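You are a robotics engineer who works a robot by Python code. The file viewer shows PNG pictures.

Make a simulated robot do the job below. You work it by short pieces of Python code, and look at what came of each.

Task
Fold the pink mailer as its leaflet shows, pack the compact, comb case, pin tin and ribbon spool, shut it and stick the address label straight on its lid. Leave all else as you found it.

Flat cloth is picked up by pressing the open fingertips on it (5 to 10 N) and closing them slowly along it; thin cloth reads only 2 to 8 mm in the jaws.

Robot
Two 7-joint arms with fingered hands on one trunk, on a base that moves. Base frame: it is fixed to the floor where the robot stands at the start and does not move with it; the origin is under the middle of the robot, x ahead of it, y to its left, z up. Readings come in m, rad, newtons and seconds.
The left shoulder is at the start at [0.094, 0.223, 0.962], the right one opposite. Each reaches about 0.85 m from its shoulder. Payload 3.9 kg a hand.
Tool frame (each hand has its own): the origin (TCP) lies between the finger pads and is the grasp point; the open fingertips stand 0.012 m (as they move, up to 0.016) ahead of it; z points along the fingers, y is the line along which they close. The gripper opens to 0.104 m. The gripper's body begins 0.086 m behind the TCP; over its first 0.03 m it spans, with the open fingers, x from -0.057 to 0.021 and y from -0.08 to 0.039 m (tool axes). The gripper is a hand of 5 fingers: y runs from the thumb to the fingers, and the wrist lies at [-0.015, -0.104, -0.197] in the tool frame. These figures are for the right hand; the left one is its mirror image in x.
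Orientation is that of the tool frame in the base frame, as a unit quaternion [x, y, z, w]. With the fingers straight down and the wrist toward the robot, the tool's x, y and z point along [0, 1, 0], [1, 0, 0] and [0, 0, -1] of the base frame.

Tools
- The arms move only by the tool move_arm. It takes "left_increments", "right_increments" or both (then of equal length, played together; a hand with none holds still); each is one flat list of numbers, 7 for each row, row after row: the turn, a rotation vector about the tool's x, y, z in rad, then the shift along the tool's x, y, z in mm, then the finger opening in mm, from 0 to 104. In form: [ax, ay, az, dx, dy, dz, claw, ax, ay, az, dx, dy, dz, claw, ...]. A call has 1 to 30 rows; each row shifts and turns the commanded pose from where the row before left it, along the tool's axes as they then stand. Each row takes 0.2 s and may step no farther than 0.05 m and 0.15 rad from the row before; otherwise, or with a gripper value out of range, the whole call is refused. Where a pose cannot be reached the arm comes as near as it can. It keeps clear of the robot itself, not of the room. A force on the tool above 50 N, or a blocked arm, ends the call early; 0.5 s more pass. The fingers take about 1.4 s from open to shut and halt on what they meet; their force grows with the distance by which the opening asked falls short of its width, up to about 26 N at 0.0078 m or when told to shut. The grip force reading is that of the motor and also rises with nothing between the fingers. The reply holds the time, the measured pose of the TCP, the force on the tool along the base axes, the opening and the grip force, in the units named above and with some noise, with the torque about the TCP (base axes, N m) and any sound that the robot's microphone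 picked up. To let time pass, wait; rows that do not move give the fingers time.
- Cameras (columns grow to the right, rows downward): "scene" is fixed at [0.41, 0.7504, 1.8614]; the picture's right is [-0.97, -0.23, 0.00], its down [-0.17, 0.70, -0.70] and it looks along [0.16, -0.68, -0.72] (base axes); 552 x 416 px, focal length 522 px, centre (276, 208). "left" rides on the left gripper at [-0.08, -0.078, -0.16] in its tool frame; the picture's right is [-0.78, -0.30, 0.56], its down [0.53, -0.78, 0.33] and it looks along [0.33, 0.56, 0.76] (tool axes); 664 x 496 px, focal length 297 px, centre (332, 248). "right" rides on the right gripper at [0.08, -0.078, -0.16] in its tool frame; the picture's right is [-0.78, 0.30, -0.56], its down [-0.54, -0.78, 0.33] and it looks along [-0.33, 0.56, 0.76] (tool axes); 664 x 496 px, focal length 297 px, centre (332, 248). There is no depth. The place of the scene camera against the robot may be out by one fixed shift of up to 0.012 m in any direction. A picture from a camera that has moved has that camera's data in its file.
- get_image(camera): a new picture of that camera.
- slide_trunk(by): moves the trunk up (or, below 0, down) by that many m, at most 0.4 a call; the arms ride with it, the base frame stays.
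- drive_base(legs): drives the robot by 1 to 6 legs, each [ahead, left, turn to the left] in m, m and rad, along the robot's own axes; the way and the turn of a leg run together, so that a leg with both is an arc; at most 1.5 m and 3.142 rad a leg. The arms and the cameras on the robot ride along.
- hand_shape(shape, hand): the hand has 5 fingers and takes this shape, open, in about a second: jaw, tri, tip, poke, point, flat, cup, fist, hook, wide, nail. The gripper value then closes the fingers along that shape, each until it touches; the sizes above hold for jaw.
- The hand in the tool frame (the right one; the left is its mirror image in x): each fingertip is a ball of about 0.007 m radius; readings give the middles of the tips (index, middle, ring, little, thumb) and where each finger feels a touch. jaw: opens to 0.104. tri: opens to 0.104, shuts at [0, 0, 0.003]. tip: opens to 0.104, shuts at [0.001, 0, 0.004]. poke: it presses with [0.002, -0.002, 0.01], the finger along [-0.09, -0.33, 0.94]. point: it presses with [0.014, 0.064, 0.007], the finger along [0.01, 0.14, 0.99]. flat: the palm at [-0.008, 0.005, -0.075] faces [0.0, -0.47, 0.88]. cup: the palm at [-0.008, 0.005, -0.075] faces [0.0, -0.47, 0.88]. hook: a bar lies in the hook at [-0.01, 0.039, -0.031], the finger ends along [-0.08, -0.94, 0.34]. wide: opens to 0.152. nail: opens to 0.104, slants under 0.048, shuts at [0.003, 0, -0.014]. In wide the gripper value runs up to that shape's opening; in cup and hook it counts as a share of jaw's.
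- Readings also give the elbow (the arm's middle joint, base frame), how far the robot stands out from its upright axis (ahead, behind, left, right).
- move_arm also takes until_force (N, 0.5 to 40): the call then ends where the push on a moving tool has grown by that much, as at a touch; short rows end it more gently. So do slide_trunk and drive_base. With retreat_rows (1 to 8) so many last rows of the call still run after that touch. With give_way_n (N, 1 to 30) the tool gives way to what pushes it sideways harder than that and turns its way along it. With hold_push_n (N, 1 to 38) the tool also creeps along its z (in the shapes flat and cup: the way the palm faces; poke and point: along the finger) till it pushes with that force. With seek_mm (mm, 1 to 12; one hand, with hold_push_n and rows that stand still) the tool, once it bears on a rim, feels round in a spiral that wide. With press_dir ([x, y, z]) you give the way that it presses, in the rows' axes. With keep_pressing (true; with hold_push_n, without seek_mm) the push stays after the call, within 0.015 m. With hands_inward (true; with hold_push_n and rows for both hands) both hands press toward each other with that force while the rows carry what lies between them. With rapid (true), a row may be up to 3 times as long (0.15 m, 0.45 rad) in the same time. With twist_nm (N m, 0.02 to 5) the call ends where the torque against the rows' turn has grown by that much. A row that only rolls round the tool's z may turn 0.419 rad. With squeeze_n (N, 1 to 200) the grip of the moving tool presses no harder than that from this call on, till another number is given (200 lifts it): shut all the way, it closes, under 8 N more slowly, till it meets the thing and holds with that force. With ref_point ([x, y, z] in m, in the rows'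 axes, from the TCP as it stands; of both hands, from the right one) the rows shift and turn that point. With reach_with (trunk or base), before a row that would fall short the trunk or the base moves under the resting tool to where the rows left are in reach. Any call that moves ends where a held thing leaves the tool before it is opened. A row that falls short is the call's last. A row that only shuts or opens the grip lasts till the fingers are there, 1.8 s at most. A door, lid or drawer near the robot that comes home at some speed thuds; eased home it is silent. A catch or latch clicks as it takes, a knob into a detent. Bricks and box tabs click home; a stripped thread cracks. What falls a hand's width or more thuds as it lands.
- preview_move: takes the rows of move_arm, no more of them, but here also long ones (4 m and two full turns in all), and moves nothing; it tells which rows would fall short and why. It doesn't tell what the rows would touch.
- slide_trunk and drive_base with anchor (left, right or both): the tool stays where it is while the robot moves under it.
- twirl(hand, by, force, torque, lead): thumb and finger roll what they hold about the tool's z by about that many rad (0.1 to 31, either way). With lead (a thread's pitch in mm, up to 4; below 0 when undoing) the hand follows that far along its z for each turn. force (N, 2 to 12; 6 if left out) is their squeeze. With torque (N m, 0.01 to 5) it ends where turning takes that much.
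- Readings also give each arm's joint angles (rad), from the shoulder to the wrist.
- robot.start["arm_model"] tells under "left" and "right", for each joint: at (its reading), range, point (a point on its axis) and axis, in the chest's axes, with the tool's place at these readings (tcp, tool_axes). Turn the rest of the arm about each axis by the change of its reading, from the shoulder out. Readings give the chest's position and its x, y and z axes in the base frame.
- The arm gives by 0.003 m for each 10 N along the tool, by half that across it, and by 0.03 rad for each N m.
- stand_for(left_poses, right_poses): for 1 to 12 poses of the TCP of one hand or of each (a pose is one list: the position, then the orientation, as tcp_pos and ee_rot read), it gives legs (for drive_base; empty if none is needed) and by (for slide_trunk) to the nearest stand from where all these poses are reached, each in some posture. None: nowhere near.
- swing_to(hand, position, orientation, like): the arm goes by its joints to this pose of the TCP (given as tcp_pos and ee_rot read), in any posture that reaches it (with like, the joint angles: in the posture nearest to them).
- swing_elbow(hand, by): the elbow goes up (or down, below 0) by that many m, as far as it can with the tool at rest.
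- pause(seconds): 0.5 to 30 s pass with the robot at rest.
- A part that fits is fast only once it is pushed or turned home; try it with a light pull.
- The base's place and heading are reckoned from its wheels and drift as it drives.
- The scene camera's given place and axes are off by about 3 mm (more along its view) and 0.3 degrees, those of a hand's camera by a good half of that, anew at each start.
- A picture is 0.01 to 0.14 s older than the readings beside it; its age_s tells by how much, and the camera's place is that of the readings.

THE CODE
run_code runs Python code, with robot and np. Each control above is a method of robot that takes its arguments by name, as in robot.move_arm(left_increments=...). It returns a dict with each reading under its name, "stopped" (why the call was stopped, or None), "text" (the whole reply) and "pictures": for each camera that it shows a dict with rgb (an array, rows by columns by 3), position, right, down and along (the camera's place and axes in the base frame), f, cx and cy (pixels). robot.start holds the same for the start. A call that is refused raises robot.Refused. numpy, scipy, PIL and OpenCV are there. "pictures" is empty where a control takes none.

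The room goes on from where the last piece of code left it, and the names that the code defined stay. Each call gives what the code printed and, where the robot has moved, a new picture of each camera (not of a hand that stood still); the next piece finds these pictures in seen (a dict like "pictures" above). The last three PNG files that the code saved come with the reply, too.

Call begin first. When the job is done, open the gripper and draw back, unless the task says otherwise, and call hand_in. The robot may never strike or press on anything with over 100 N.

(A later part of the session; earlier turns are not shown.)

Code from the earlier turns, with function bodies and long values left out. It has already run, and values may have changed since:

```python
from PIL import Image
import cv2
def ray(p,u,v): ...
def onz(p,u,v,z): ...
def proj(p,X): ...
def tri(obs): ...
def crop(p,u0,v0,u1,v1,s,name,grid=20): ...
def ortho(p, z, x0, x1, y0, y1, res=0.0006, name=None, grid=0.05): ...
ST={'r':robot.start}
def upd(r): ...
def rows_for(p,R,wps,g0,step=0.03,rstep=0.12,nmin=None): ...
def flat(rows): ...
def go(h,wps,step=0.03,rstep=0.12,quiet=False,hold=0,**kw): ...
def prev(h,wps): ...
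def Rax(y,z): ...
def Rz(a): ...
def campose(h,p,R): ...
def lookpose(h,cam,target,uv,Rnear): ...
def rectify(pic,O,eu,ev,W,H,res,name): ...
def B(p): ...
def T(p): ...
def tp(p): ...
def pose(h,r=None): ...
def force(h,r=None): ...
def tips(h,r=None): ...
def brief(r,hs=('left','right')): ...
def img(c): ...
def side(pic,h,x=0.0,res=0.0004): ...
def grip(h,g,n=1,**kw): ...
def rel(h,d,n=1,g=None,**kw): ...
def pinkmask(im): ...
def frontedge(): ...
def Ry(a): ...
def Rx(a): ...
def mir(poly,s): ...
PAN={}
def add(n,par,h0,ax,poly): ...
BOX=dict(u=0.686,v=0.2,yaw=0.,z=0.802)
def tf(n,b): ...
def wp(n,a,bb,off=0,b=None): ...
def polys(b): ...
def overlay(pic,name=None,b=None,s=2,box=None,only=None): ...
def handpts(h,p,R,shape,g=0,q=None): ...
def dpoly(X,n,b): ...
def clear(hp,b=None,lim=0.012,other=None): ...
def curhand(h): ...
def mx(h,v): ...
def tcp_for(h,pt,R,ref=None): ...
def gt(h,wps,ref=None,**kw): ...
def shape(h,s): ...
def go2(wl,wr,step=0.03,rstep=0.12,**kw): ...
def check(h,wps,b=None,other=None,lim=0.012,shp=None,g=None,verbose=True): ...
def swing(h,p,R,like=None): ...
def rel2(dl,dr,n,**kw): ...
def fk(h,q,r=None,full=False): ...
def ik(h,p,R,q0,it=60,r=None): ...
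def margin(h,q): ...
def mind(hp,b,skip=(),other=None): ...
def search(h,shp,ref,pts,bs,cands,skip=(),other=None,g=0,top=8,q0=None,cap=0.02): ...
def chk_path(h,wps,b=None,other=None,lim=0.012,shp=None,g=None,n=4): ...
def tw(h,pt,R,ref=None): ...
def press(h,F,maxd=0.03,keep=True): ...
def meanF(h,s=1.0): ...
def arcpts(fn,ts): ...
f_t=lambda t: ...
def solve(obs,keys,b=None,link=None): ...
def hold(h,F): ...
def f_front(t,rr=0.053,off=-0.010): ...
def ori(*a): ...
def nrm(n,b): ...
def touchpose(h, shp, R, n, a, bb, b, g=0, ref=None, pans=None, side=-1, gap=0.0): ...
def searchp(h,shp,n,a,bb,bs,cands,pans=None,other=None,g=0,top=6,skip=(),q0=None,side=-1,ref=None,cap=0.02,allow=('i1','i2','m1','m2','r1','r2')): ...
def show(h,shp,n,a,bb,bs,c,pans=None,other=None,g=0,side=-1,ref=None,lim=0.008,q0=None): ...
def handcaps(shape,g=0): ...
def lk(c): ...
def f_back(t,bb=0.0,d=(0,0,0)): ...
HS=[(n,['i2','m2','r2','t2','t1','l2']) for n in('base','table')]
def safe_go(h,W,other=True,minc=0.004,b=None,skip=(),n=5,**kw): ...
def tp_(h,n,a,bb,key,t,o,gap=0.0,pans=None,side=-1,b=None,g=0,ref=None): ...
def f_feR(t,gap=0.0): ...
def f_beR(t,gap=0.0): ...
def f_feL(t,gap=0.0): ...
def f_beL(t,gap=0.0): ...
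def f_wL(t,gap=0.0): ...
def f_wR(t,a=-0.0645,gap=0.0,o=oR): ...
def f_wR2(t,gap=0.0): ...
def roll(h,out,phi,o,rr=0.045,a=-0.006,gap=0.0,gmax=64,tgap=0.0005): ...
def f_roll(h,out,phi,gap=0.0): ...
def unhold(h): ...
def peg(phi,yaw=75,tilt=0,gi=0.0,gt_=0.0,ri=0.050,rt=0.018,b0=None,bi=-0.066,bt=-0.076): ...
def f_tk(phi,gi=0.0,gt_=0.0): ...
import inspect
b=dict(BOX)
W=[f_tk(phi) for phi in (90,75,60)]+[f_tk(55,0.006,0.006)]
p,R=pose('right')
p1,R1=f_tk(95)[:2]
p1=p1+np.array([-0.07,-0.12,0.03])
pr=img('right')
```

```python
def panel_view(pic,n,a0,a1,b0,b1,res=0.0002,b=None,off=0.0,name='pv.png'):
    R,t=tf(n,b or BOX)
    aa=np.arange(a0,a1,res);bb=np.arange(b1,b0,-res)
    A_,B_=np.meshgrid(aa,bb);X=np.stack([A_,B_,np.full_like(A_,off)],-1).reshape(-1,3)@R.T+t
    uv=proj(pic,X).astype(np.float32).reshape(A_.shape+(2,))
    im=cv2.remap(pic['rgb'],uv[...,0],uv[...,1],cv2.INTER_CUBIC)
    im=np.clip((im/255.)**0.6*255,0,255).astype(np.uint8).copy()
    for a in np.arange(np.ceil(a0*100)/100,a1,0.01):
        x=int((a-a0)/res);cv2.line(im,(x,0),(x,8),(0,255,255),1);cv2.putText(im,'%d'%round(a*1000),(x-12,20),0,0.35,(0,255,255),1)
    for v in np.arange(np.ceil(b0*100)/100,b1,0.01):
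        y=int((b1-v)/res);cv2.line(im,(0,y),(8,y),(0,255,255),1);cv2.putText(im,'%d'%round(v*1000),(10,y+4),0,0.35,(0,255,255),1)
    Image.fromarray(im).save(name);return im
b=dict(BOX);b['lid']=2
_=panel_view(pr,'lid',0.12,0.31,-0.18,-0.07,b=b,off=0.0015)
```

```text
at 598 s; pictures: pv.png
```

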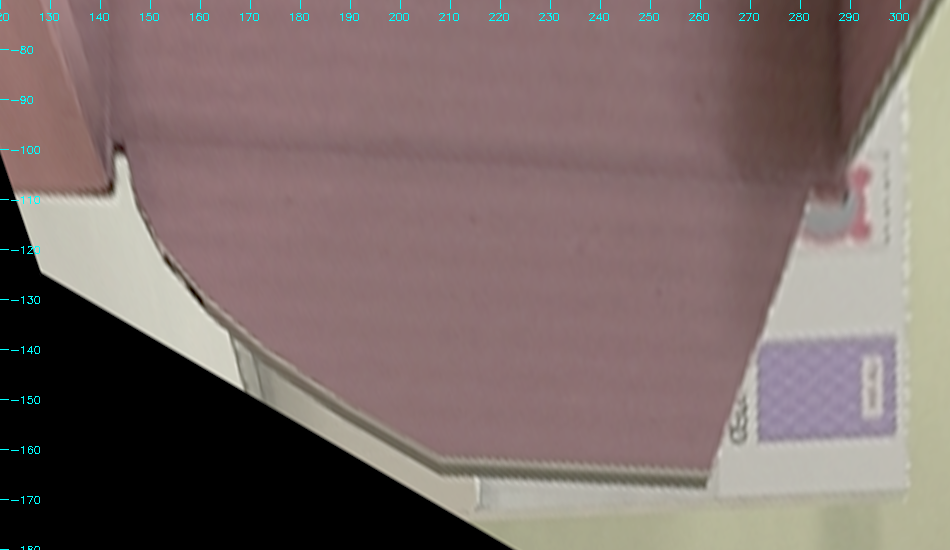

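```python
out=[(0.146,0),(0.148,0.010),(0.153,0.021),(0.160,0.030),(0.171,0.039),(0.208,0.060),(0.262,0.060),(0.281,0)]
FB=0.103
print(PAN['flL'])
for n,s in (('flR',-1),('flL',1)):
    PAN[n]['h0']=np.array([0,s*FB,0.]);P_=np.array([[a,s*(FB+d),0] for a,d in out])
    PAN[n]['poly']=P_
PAN['lid']['poly'][:,1]=np.sign(PAN['lid']['poly'][:,1])*FB
bs=[dict(BOX,flR=t) for t in (0,30,60,90,112)]
c=[((y0,p0,r0),(y1,p1,r0)) for y0 in (70,85) for y1 in (60,85,100) for p0,p1 in ((10,20),(30,30),(45,45),(60,60)) for r0 in (0,-40,40)]
res=searchp('right','point','flR',0.218,-0.148,bs,c,other=curhand('left'),top=10,q0=[1.1,0.7,-1.0,1.8,1.2,-1.1,0])
```

```text
{'par': 'lid', 'h0': array([0.   , 0.105, 0.   ]), 'ax': array([1., 0., 0.]), 'poly': array([[0.144, 0.105, 0.   ],
       [0.28 , 0.105, 0.   ],
       [0.26 , 0.164, 0.   ],
       [0.203, 0.164, 0.   ],
       [0.17 , 0.143, 0.   ],
       [0.152, 0.124, 0.   ]])}
((85, 60, 40), (60, 60, 40)) 0.52 13 flR/i0@0 i1 i2 i2 i2 i2 [ 0.34  0.87 -0.77  1.99  2.17  0.15 -0.77]
((85, 60, 40), (85, 60, 40)) 0.51 13 flR/i0@0 i1 i2 i2 i2 i2 [ 0.4   0.71 -0.49  1.63  2.3  -0.69 -0.91]
((85, 60, 40), (100, 60, 40)) 0.49 13 flR/i0@0 i1 i2 i2 i2 i2 [ 0.61  0.63 -0.55  1.33  2.35 -1.09 -0.97]
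((70, 60, 0), (60, 60, 0)) 0.46 12 flR/t2@0 i1 i2 i2 i2 i2 [ 0.36  0.6  -0.38  1.56  2.34 -0.75 -1.6 ]
((70, 60, 0), (85, 60, 0)) 0.46 12 flR/t2@0 i1 i2 i2 i2 i2 [ 0.74  0.48 -0.51  0.99  2.38 -1.39 -1.65]
((85, 45, 40), (85, 45, 40)) 0.72 9 flR/i0@0 i1 i2 i2 i2 i2 [ 0.58  0.89 -0.67  1.76  2.02 -0.6  -0.58]
((85, 45, 40), (100, 45, 40)) 0.68 9 flR/i0@0 i1 i2 i2 i2 i2 [ 0.72  0.76 -0.65  1.46  2.16 -1.02 -0.81]
((85, 45, 0), (60, 45, 0)) 0.26 12 flR/i0@0 i1 i2 i2 i2 i2 [ 0.52  0.83 -0.59  1.71  2.12 -0.6  -1.2 ]
((85, 45, 0), (85, 45, 0)) 0.26 12 flR/i0@0 i1 i2 i2 i2 i2 [ 0.82  0.61 -0.63  1.17  2.25 -1.28 -1.47]
((85, 45, 0), (100, 45, 0)) 0.26 12 flR/i0@0 i1 i2 i2 i2 i2 [ 1.07  0.41 -0.71  0.68  2.22 -1.68 -1.65]
at 598 s; pictures: none, as the robot has not moved
```

```python
c=[((y0,p0,r0),(y1,p0,r0)) for y0 in (92,100) for y1 in (75,90) for p0 in (50,60) for r0 in (20,40)]
res=searchp('right','point','flR',0.218,-0.148,bs,c,other=curhand('left'),top=8)
def f_flR(t,gap=0.0,b=None): return tp_('right','flR',0.218,-0.148,'flR',t,(np.interp(t,[0,60,120],[96,88,80]),55,35),gap,b=b)
shape('right','point')
p0,R0=f_flR(0,0.012)
print(p0,pose('right')[0])
W=[(p0+np.array([-0.03,-0.10,0.02]),R0),(p0+np.array([0.005,-0.06,0.0]),R0),(p0,R0)]
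safe_go('right',W,step=0.02,hold=2)
overlay(img('right'),'o2.png',BOX,s=2,only=['lid','tuck','flR','flL','back'])
```

```text
((100, 60, 40), (75, 60, 40)) 0.57 15 flR/t2@0 i2 i2 i2 i2 i2 [ 0.22  0.6  -0.3   1.79  1.93 -0.56 -0.66]
((100, 60, 40), (90, 60, 40)) 0.57 15 flR/t2@0 i2 i2 i2 i2 i2 [ 0.39  0.56 -0.3   1.54  2.09 -0.95 -0.81]
((92, 60, 40), (75, 60, 40)) 0.71 15 flR/i0@0 i1 i2 i2 i2 i2 [ 0.22  0.6  -0.3   1.79  1.92 -0.56 -0.66]
((92, 60, 40), (90, 60, 40)) 0.71 15 flR/i0@0 i1 i2 i2 i2 i2 [ 0.39  0.55 -0.29  1.54  2.09 -0.95 -0.81]
((100, 50, 40), (75, 50, 40)) 0.63 13 flR/i0@0 i2 i2 i2 i2 i2 [ 0.31  0.75 -0.41  1.89  1.65 -0.52 -0.33]
((100, 50, 40), (90, 50, 40)) 0.65 13 flR/i0@0 i2 i2 i2 i2 i2 [ 0.45  0.65 -0.35  1.63  1.94 -0.92 -0.66]
((92, 50, 20), (75, 50, 20)) 0.48 13 flR/i0@0 i1 i2 i2 i2 i2 [ 0.38  0.58 -0.27  1.64  1.92 -0.89 -0.95]
((92, 50, 20), (90, 50, 20)) 0.48 13 flR/i0@0 i1 i2 i2 i2 i2 [ 0.59  0.52 -0.32  1.32  2.04 -1.24 -1.11]
[0.6424 0.0164 0.8942] [0.5449 0.0065 1.0382]
right p [0.6446 0.0186 0.8948] y [0.52 0.53 0.67] z [-0.09  0.81 -0.58] F [-0.1 -0.8 -0.2] gap 0.0961 gf 0.1
   left_mean force: [-0.47, 2.17, 17.45] | left_still pressing with: 18 | left_touch: [[-0.0094, 0.0256, 0.0105], [0.0065, 0.0256, 0.0107], -, -, [-0.0042, -0.0307, 0.0114]] | right_mean force: [-0.13, -0.22, 0.03]
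at 605 s; pictures: scene, right, o2.png
```

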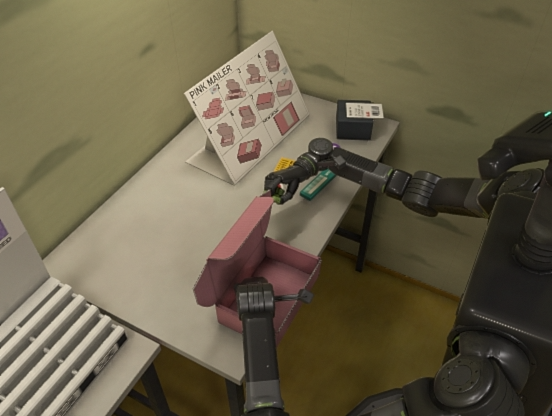

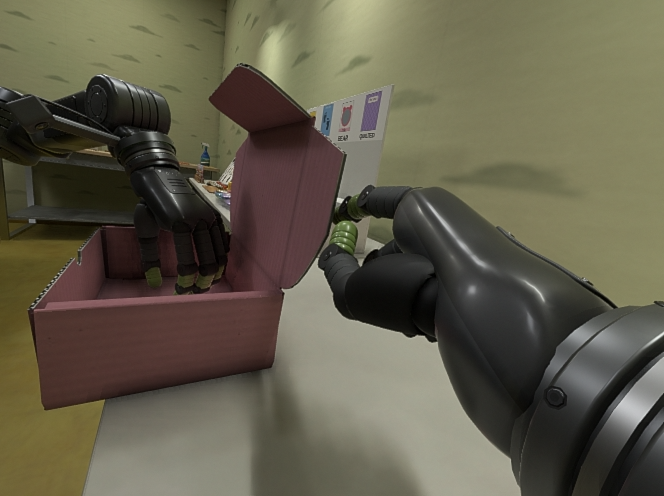

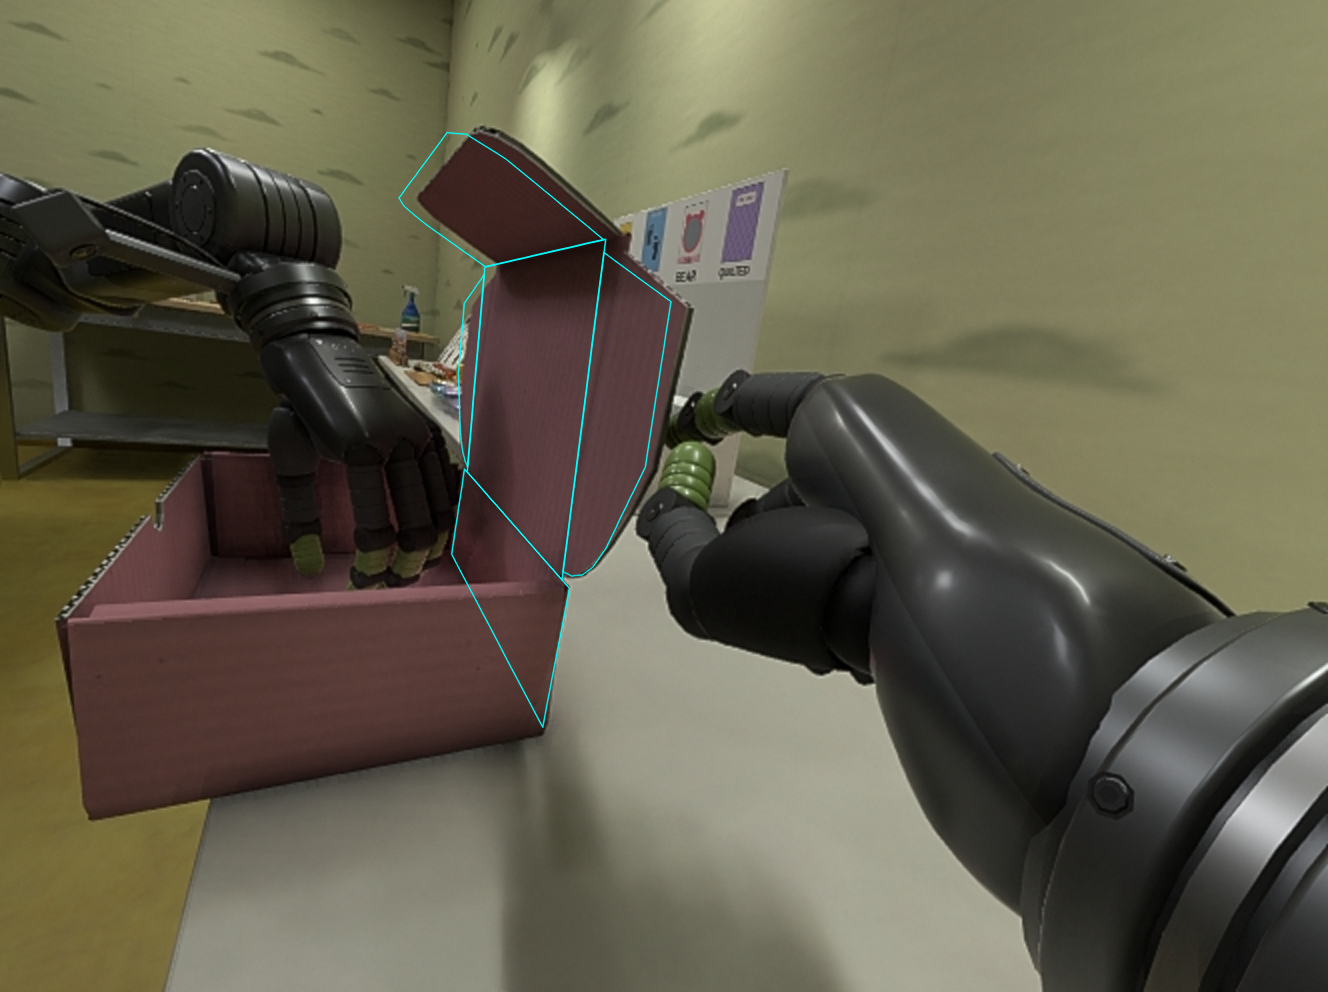

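```python
BOX['lid']=0
bl=dict(BOX,lid=3)
W=[f_flR(t,0,bl) for t in (0,10,20,30,40,50)]
r=go('right',W,step=0.005,rstep=0.05,hold=2)
overlay(img('right'),'o2.png',dict(bl,flR=50),s=2,only=['lid','tuck','flR','flL','back'])
```

```text
right p [0.5884 0.027  0.894 ] y [0.58 0.46 0.67] z [ 0.01  0.82 -0.57] F [ 1.7 -2.5  0.9] gap 0.0961 gf 0.0
   left_mean force: [-1.74, 2.7, 17.8] | left_still pressing with: 18 | left_touch: [[-0.0088, 0.0247, 0.0107], [0.008, 0.0246, 0.011], -, -, [-0.0044, -0.0309, 0.0114]] | right_mean force: [1.53, -2.7, 0.16] | right_touch: [[0.0181, 0.0596, 0.0005], -, -, -, -]
at 608 s; pictures: scene, right, o2.png
```

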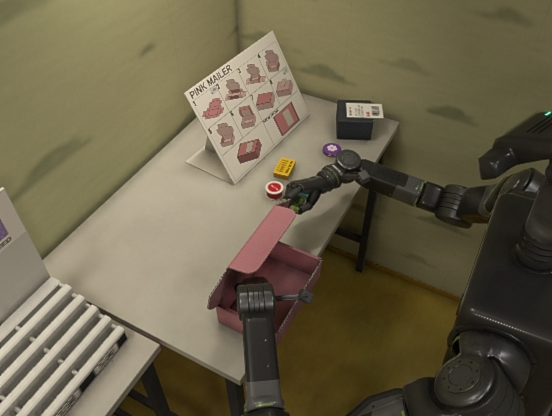

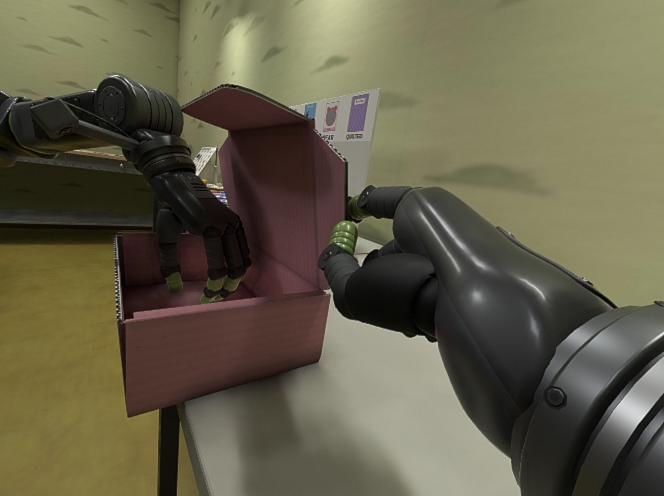

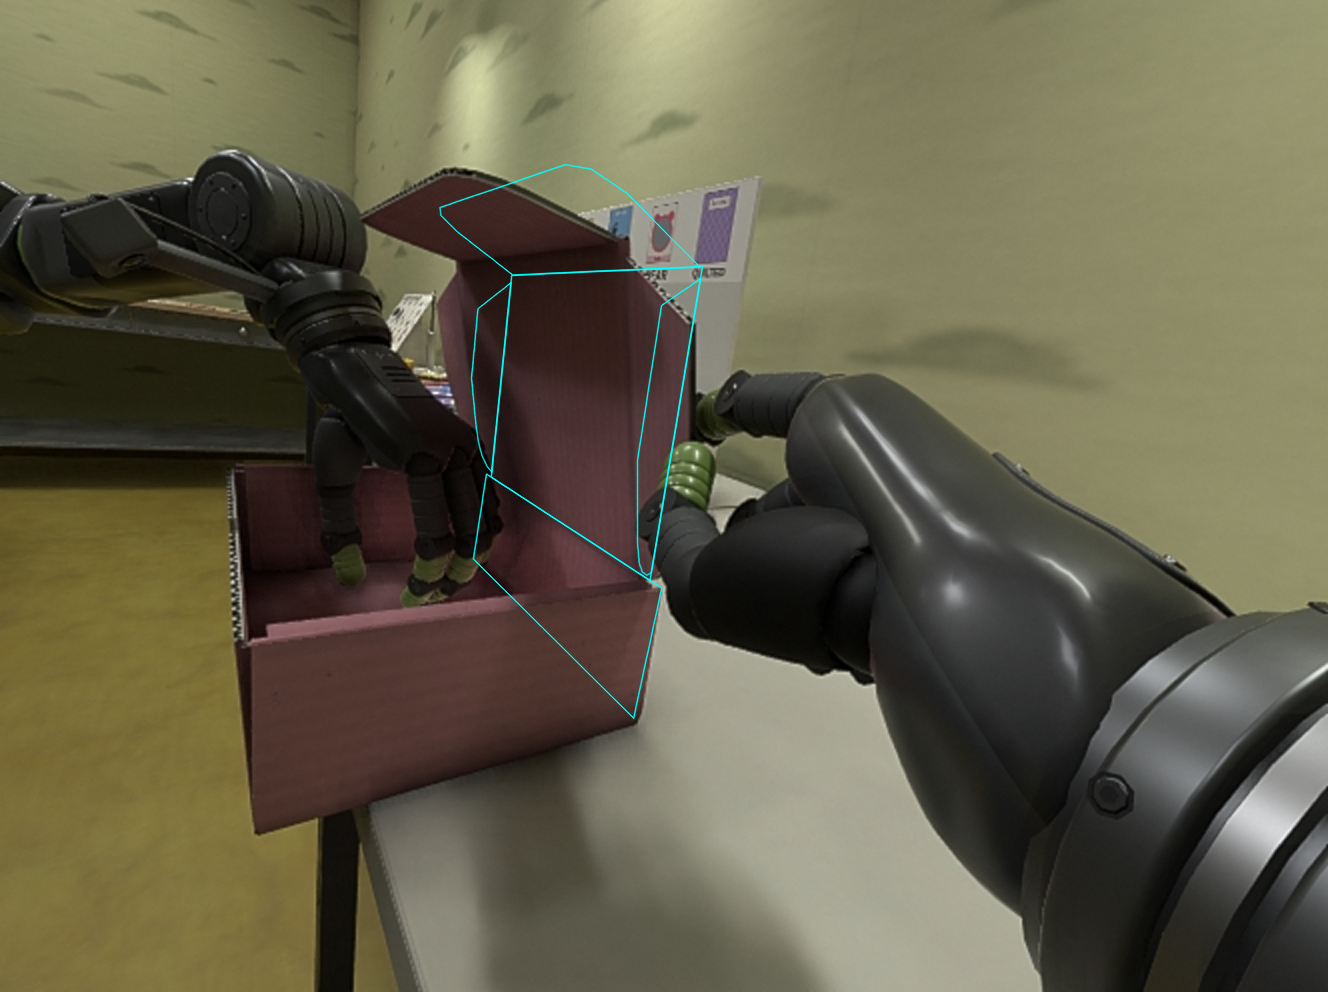

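```python
pr=img('right')
b=solve([(pr,'lid',0.286,-0.103,314,119),(pr,'flR',0.262,-0.163,346,161),(pr,'lid',0.286,0.103,228.5,130)],['lid','flR'],dict(BOX,lid=20,flR=30))
def rel_pan(n,X,b):
    R,t=tf(n,b);return (np.array(X)-t)@R
tpt=tips('right');print(tpt[0], rel_pan('flR',tpt[0],b))
overlay(pr,'o2.png',b,s=2,only=['lid','tuck','flR','flL','back'])
```

```text
{'lid': 17.5839, 'flR': 15.483} res [1.1 9.2 0.4 4.7 0.4 4.5]
[0.6145 0.0599 0.9426] [ 0.2196 -0.1432  0.0008]
at 608 s; pictures: o2.png
```

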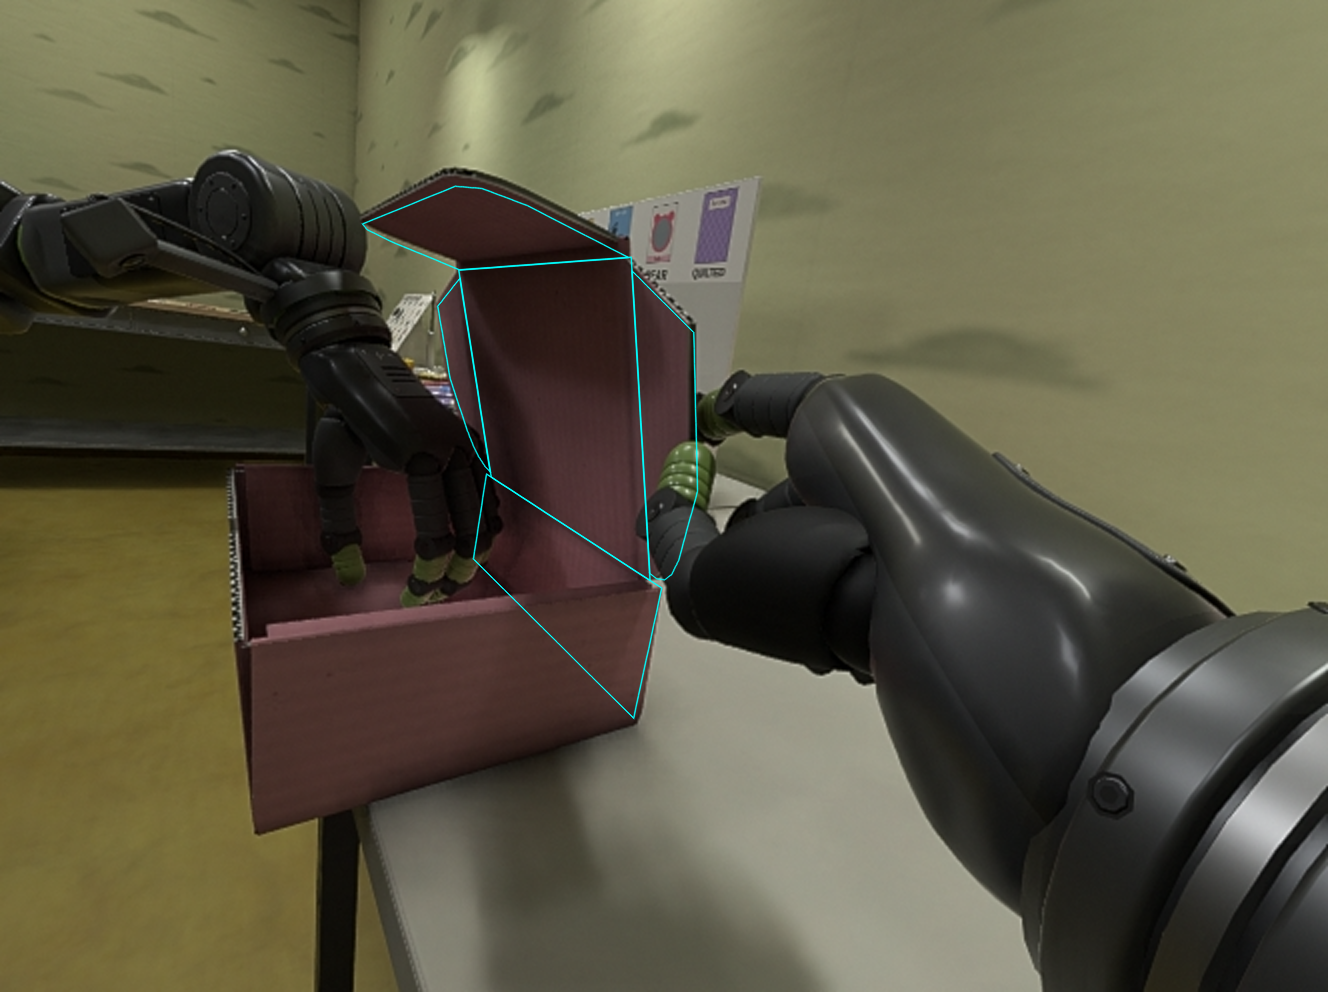

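```python
def f_flR(t,gap=0.0,b=None,r=0.049): return tp_('right','flR',0.220,-FB-r,'flR',t,(np.interp(t,[0,60,120],[92,88,80]),55,35),gap,b=b)
bl=dict(BOX,lid=20)
for t in (30,45,60,75,90,110):
    p,R=f_flR(t,0,bl);print(t,p.round(4),mind(handpts('right',p,R,'point'),dict(bl,flR=t),[('flR',['i1','i2'])],curhand('left')))
print(mind(curhand('left'),bl,HS))
W=[f_flR(t,0,bl) for t in (35,45,55,65)]
r=go('right',W,step=0.005,rstep=0.05,hold=2)
overlay(img('right'),'o2.png',dict(bl,flR=65),s=2,only=['lid','tuck','flR','flL','back'])
```

```text
30 [0.5795 0.017  0.8886] (np.float64(0.022322841309218456), 'flR/t2')
45 [0.5678 0.0235 0.8854] (np.float64(0.02508892014797713), 'flR/t2')
60 [0.5581 0.0328 0.8828] (np.float64(0.028282455708138574), 'flR/t2')
75 [0.5502 0.0447 0.8809] (np.float64(0.031394786198301466), 'flR/t2')
90 [0.5453 0.0581 0.8799] (np.float64(0.03446893749254581), 'flR/t2')
110 [0.5439 0.0768 0.8799] (np.float64(0.034250473196842775), 'flR/i0')
(np.float64(0.010364480589176356), 'lid/palm')
right p [0.5569 0.0324 0.8849] y [0.6  0.42 0.68] z [ 0.05  0.83 -0.56] F [ 4.2 -8.5  1.2] gap 0.0961 gf 0.0
   left_mean force: [-2.44, 3.0, 17.16] | left_still pressing with: 18 | left_touch: [[-0.0105, 0.0251, 0.0115], [0.0081, 0.0242, 0.0115], -, -, [-0.0038, -0.0301, 0.0107]] | right_mean force: [1.19, -8.49, 2.49] | right_touch: [[0.0156, 0.063, 0.0048], -, -, -, -]
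at 611 s; pictures: scene, right, o2.png
```

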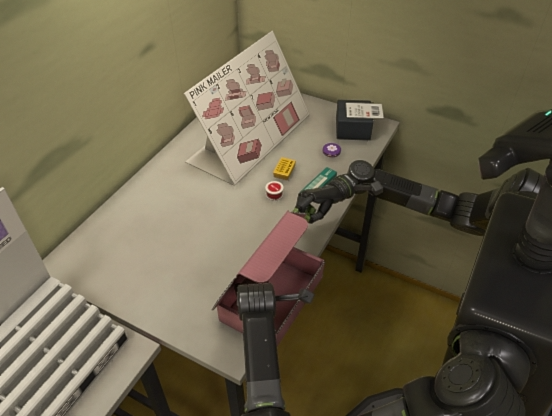

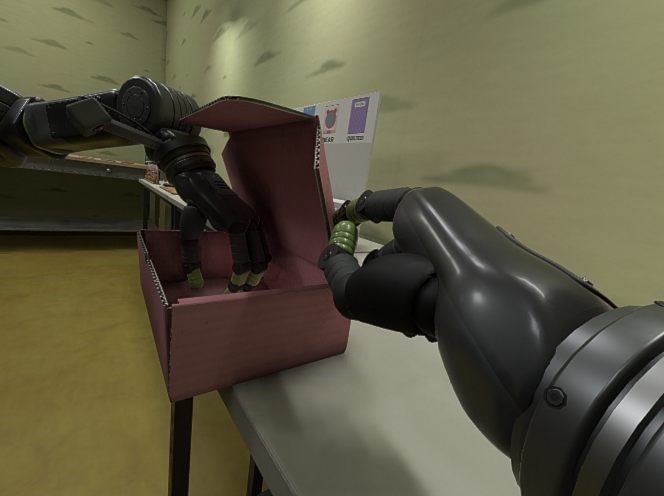

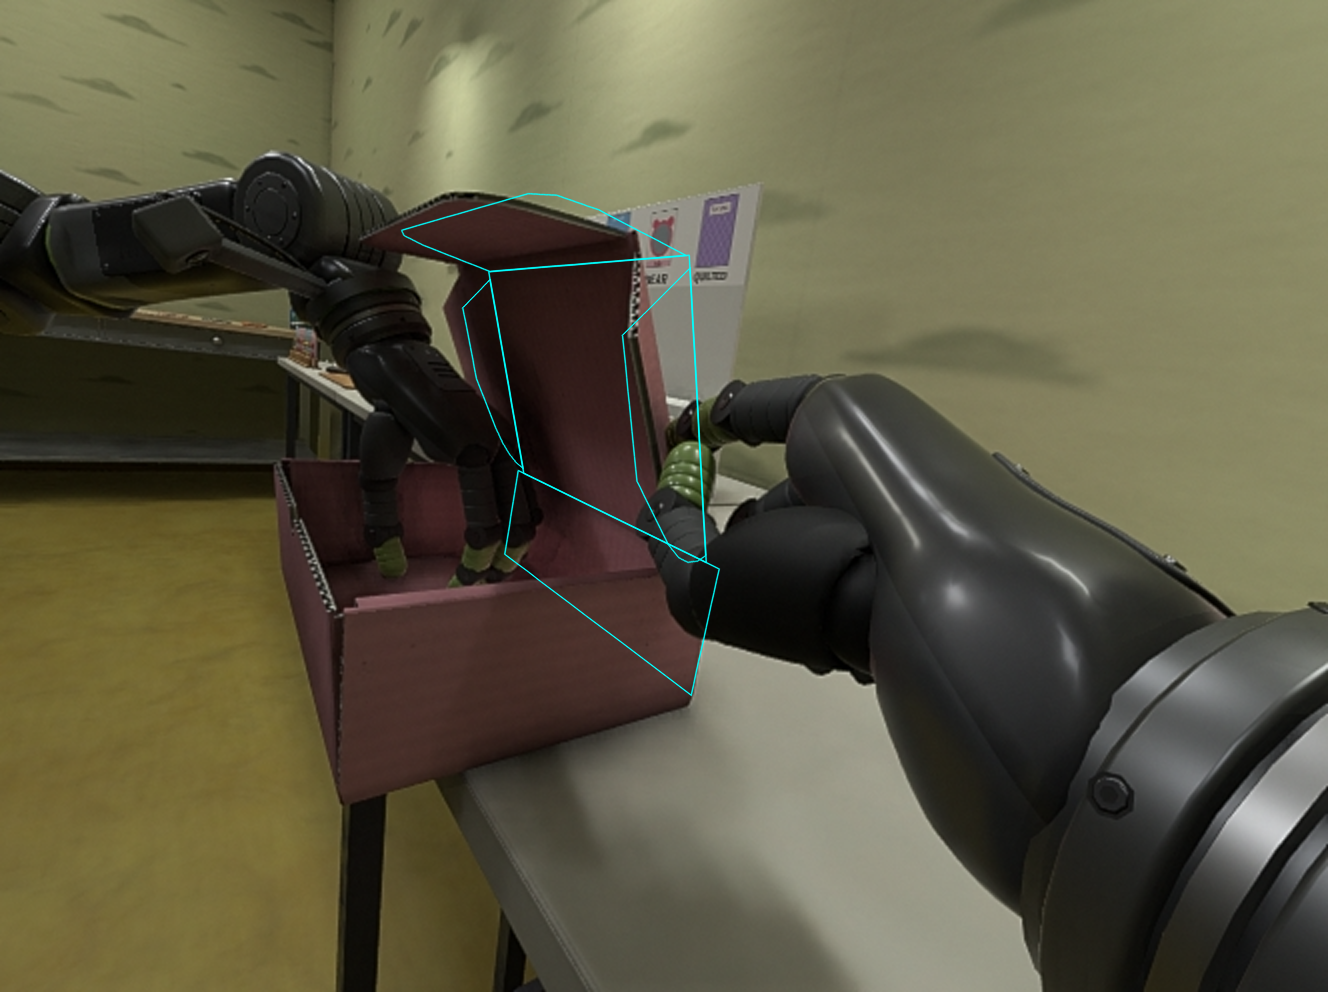

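```python
pr=img('right');ps=img('scene')
obs=[(pr,'lid',0.286,-0.105,318,116),(pr,'flR',0.262,-0.163,313,167),(pr,'lid',0.286,0.105,228.5,131),(pr,'base',-0.074,-0.115,171.5,402),(pr,'base',0.074,-0.115,345,352),(pr,'front',-0.143,0.11,138,231)]
b=solve(obs,['lid','flR','u','v','yaw'],dict(BOX,lid=30,flR=50))
tpt=tips('right');print(tpt[0], rel_pan('flR',tpt[0],b))
overlay(pr,'o2.png',b,s=2)
overlay(ps,'o1.png',b,s=4,box=(180,170,360,350))
```

```text
{'lid': 25.7101, 'flR': 41.9599, 'u': 0.5575, 'v': 0.201, 'yaw': -2.4903} res [ 3.1  9.2  0.8  5.1  3.6  5.4 -2.7 -0.1 -5.4  1.2 -3.1  1.9]
[0.5831 0.0647 0.9324] [ 0.2175 -0.1407 -0.006 ]
at 611 s; pictures: o2.png, o1.png
```

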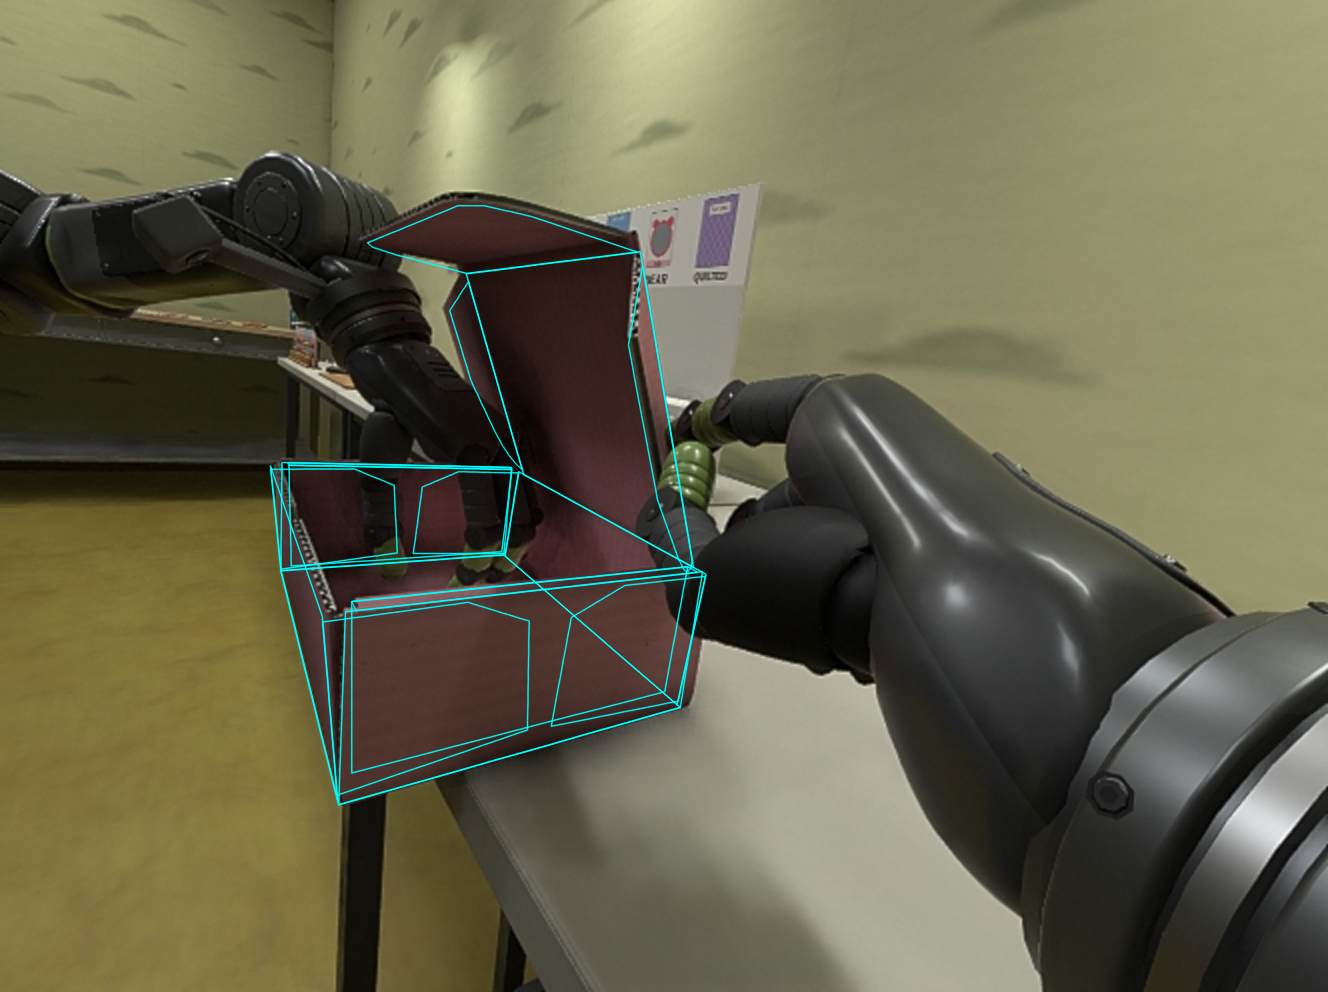

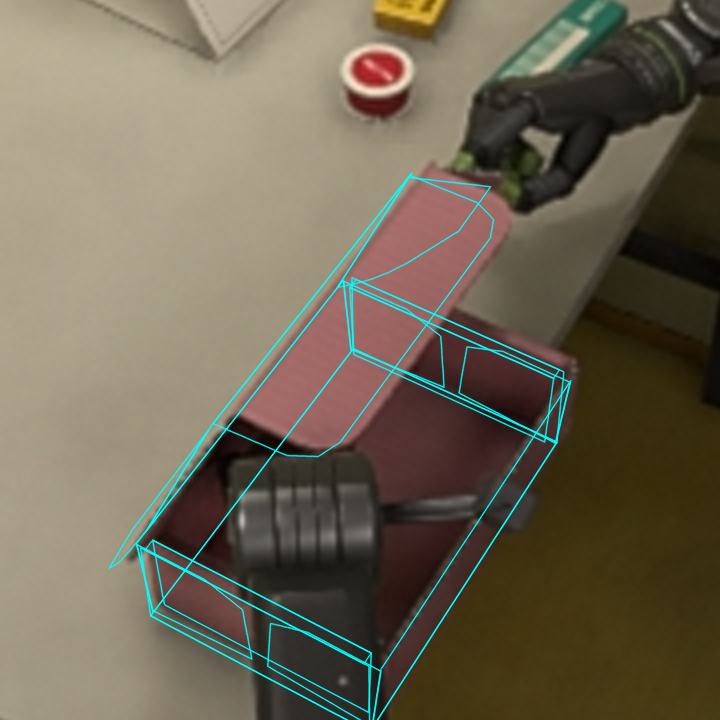

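```python
BOX.update(u=b['u'],v=b['v'],yaw=b['yaw'])
hold('left',26)
def f_flR(t,lid,r,gap=0.0): return tp_('right','flR',0.2185,-FB-r,'flR',t,(np.interp(t,[40,110],[87,65]),55,35),gap,b=dict(BOX,lid=lid))
print(pose('right')[0])
for t,l,r_ in [(44,25,0.041),(55,23,0.041),(65,21,0.040)]:
    w=f_flR(t,l,r_);print(w[0].round(4))
    go('right',[w],step=0.004,rstep=0.05,hold=2,quiet=True);print(t,force('right').round(1),ST['r']['right_touch'])
overlay(img('right'),'o2.png',dict(BOX,lid=21,flR=65),s=2,only=['lid','tuck','flR','flL','back','outR'])
```

```text
left p [0.5591 0.2476 0.814 ] y [ 0.57 -0.82  0.  ] z [ 0. -0. -1.] F [-3.8  2.8 25.8] gap 0.0399 gf 3.9
   left_mean force: [-2.45, 3.0, 25.12] | left_still pressing with: 26 | left_touch: [[-0.0095, 0.0234, 0.0112], [0.009, 0.0234, 0.0115], -, -, [-0.004, -0.0322, 0.0106]] | right_mean force: [1.66, -9.1, 1.13] | right_touch: [[0.018, 0.0643, 0.0054], -, -, -, -]
[0.5567 0.0327 0.8847]
[0.5529 0.0288 0.8817]
44 [ 3.6 -3.9  3.1] [[0.0178, 0.064, 0.0034], None, None, None, None]
[0.5474 0.0357 0.8813]
55 [ 5.2 -5.2  3.3] [[0.0172, 0.0649, 0.0037], None, None, None, None]
[0.5445 0.0434 0.882 ]
65 [ 2.6 -4.8  0.9] [[0.0206, 0.0651, 0.0067], None, None, None, None]
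at 617 s; pictures: scene, right, o2.png
```

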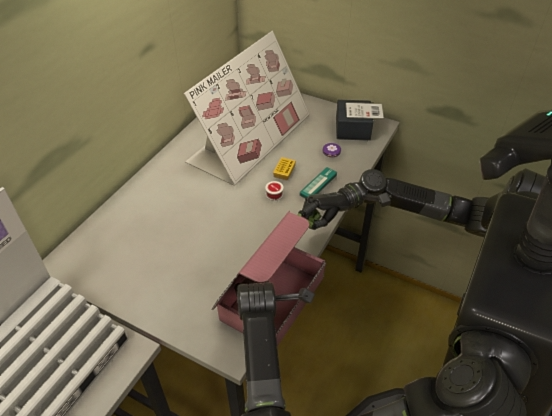

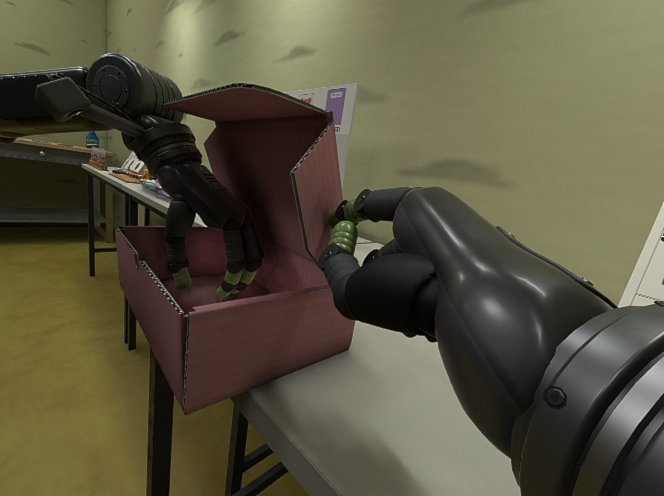

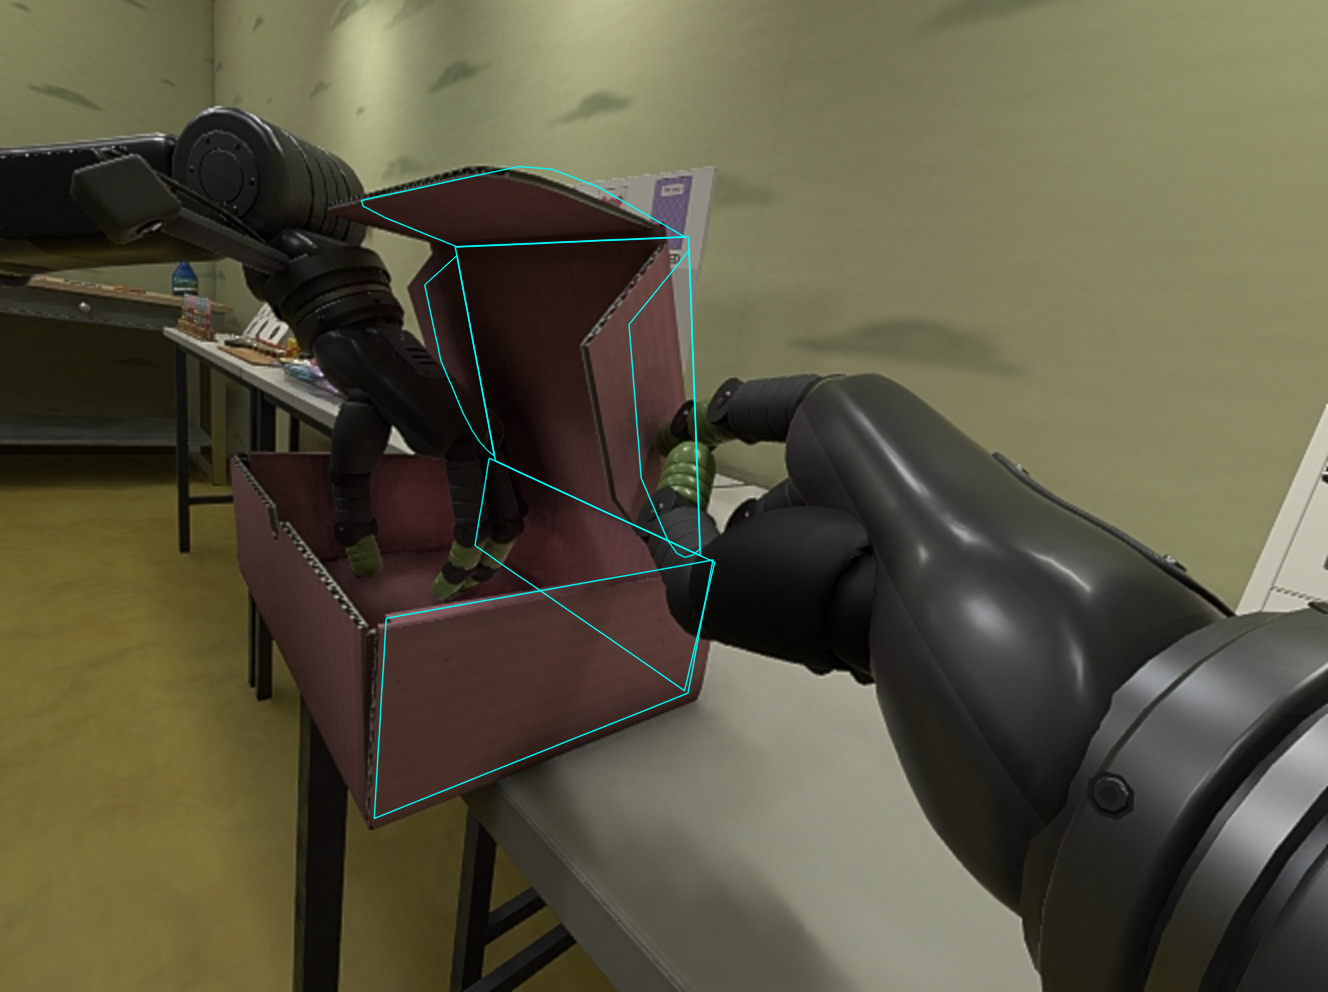

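```python
pr=img('right')
obs=[(pr,'lid',0.286,-0.105,333,116),(pr,'flR',0.262,-0.163,292,173),(pr,'flR',0.208,-0.163,307,249),(pr,'lid',0.286,0.105,216,121),(pr,'base',-0.074,-0.115,185,414),(pr,'base',0.074,-0.115,348,349),(pr,'front',-0.143,0.11,116,229)]
b=solve(obs,['lid','flR','u','v','yaw'],dict(BOX,lid=30,flR=70))
tpt=tips('right');print(tpt[0], rel_pan('flR',tpt[0],b))
```

```text
{'lid': 26.711, 'flR': 71.6749, 'u': 0.5566, 'v': 0.1965, 'yaw': -3.3766} res [ 1.6  2.9  0.   1.5 -0.1  0.6  2.   3.5 -0.6 -0.3 -2.1  0.6 -2.2 -0.5]
[0.5717 0.073  0.9298] [ 0.2191 -0.1365 -0.0093]
at 617 s; pictures: none, as the robot has not moved
```

```python
BOX.update(u=b['u'],v=b['v'],yaw=b['yaw'])
def f_flR(t,lid,r,gap=0.0): return tp_('right','flR',0.219,-FB-r,'flR',t,(np.interp(t,[72,110],[79,65]),55,35),gap,b=dict(BOX,lid=lid))
print(pose('right')[0],f_flR(72,26.7,0.0335)[0])
for t,l,r_ in [(84,24,0.034),(96,20,0.034),(107,16,0.034)]:
    w=f_flR(t,l,r_);print(w[0].round(4))
    go('right',[w],step=0.004,rstep=0.05,hold=2,quiet=True);print(t,force('right').round(1),ST['r']['right_touch'])
    if np.linalg.norm(force('right'))>9: break
overlay(img('right'),'o2.png',dict(BOX,lid=l,flR=t),s=2,only=['lid','tuck','flR','flL','back','outR'])
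```

```text
[0.5438 0.0438 0.8828] [0.5389 0.0451 0.8781]
[0.5366 0.0541 0.8795]
84 [ 1.1 -3.5  1.4] [[0.018, 0.0685, 0.0053], None, None, None, None]
[0.5378 0.0638 0.8829]
96 [ 0.5 -2.6 -0.4] [[0.0191, 0.0685, 0.0057], None, None, None, None]
[0.541  0.0729 0.8864]
107 [-0.7 -2.4 -0.3] [[0.018, 0.0677, 0.0058], None, None, None, None]
at 622 s; pictures: scene, right, o2.png
```

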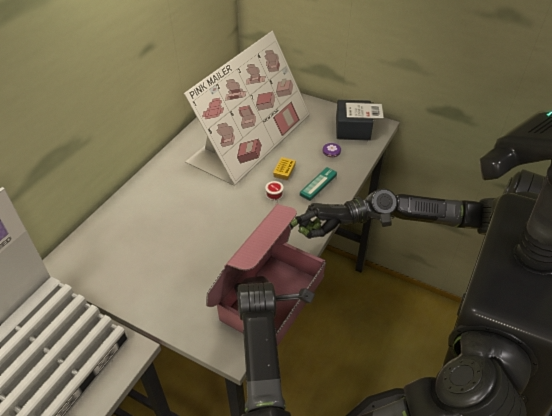

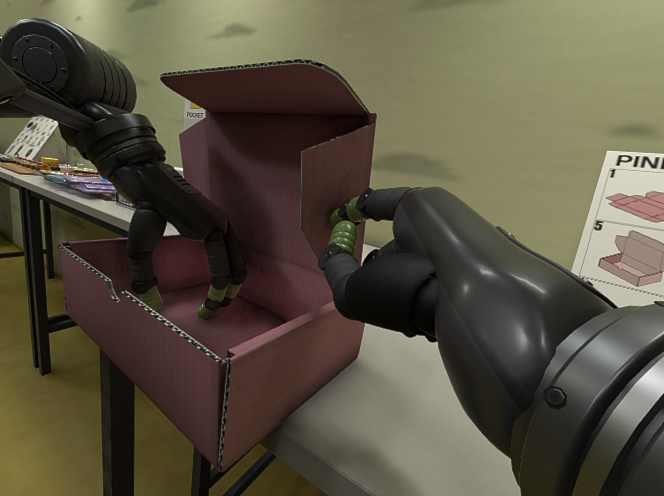

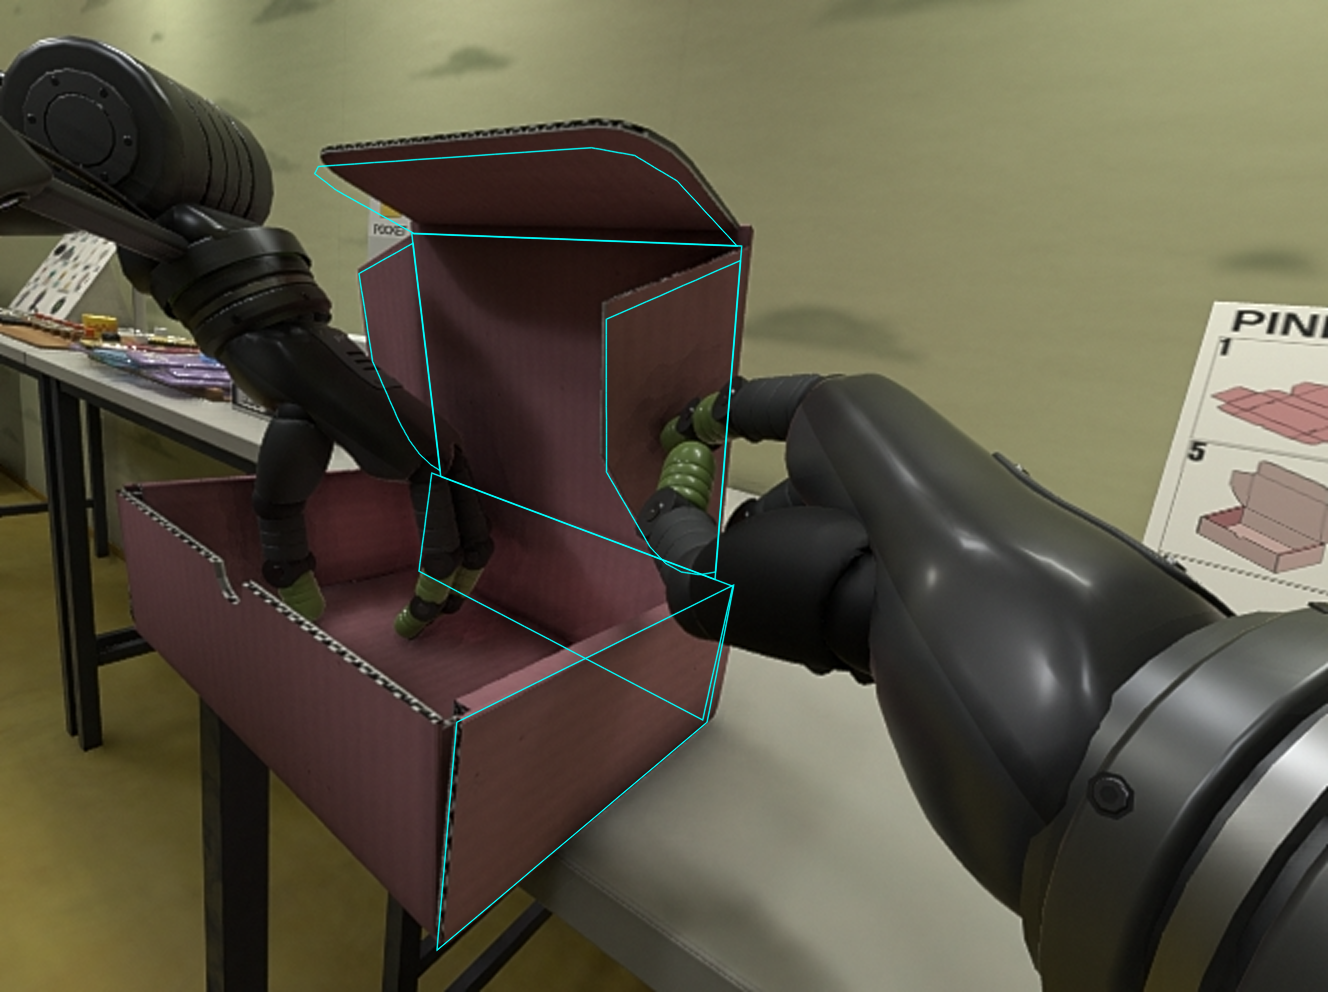

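```python
W=[f_flR(90,15,0.036),f_flR(72,14,0.038),f_flR(65,13,0.040,0.008)]
go('right',W,step=0.006,rstep=0.06,hold=2)
p,R=pose('right');go('right',[(p+np.array([0,-0.02,0.0]),R)],step=0.01,hold=4)
pr=img('right');overlay(pr,'o2.png',dict(BOX,lid=13,flR=74),s=2,only=['lid','tuck','flR','flL','back','outR'])
```

```text
right p [0.5553 0.0341 0.89  ] y [0.65 0.36 0.67] z [ 0.15  0.8  -0.57] F [-0.6 -0.7 -0.3] gap 0.0 gf 0.1
   left_mean force: [-1.65, 2.45, 25.29] | left_still pressing with: 26 | left_touch: [[-0.0101, 0.0245, 0.0113], [0.0088, 0.0252, 0.011], -, -, [-0.0041, -0.031, 0.0107]] | right_mean force: [-0.03, 0.0, 0.09]
right p [0.5544 0.0156 0.8901] y [0.65 0.36 0.67] z [ 0.15  0.8  -0.57] F [0.2 1.4 0.1] gap 0.0 gf 0.1
   left_mean force: [-1.34, 2.71, 24.8] | left_still pressing with: 26 | left_touch: [[-0.0101, 0.0255, 0.0115], [0.0088, 0.0245, 0.0111], -, -, [-0.0042, -0.0307, 0.0106]] | right_mean force: [0.33, -0.01, -0.29]
at 626 s; pictures: scene, right, o2.png
```

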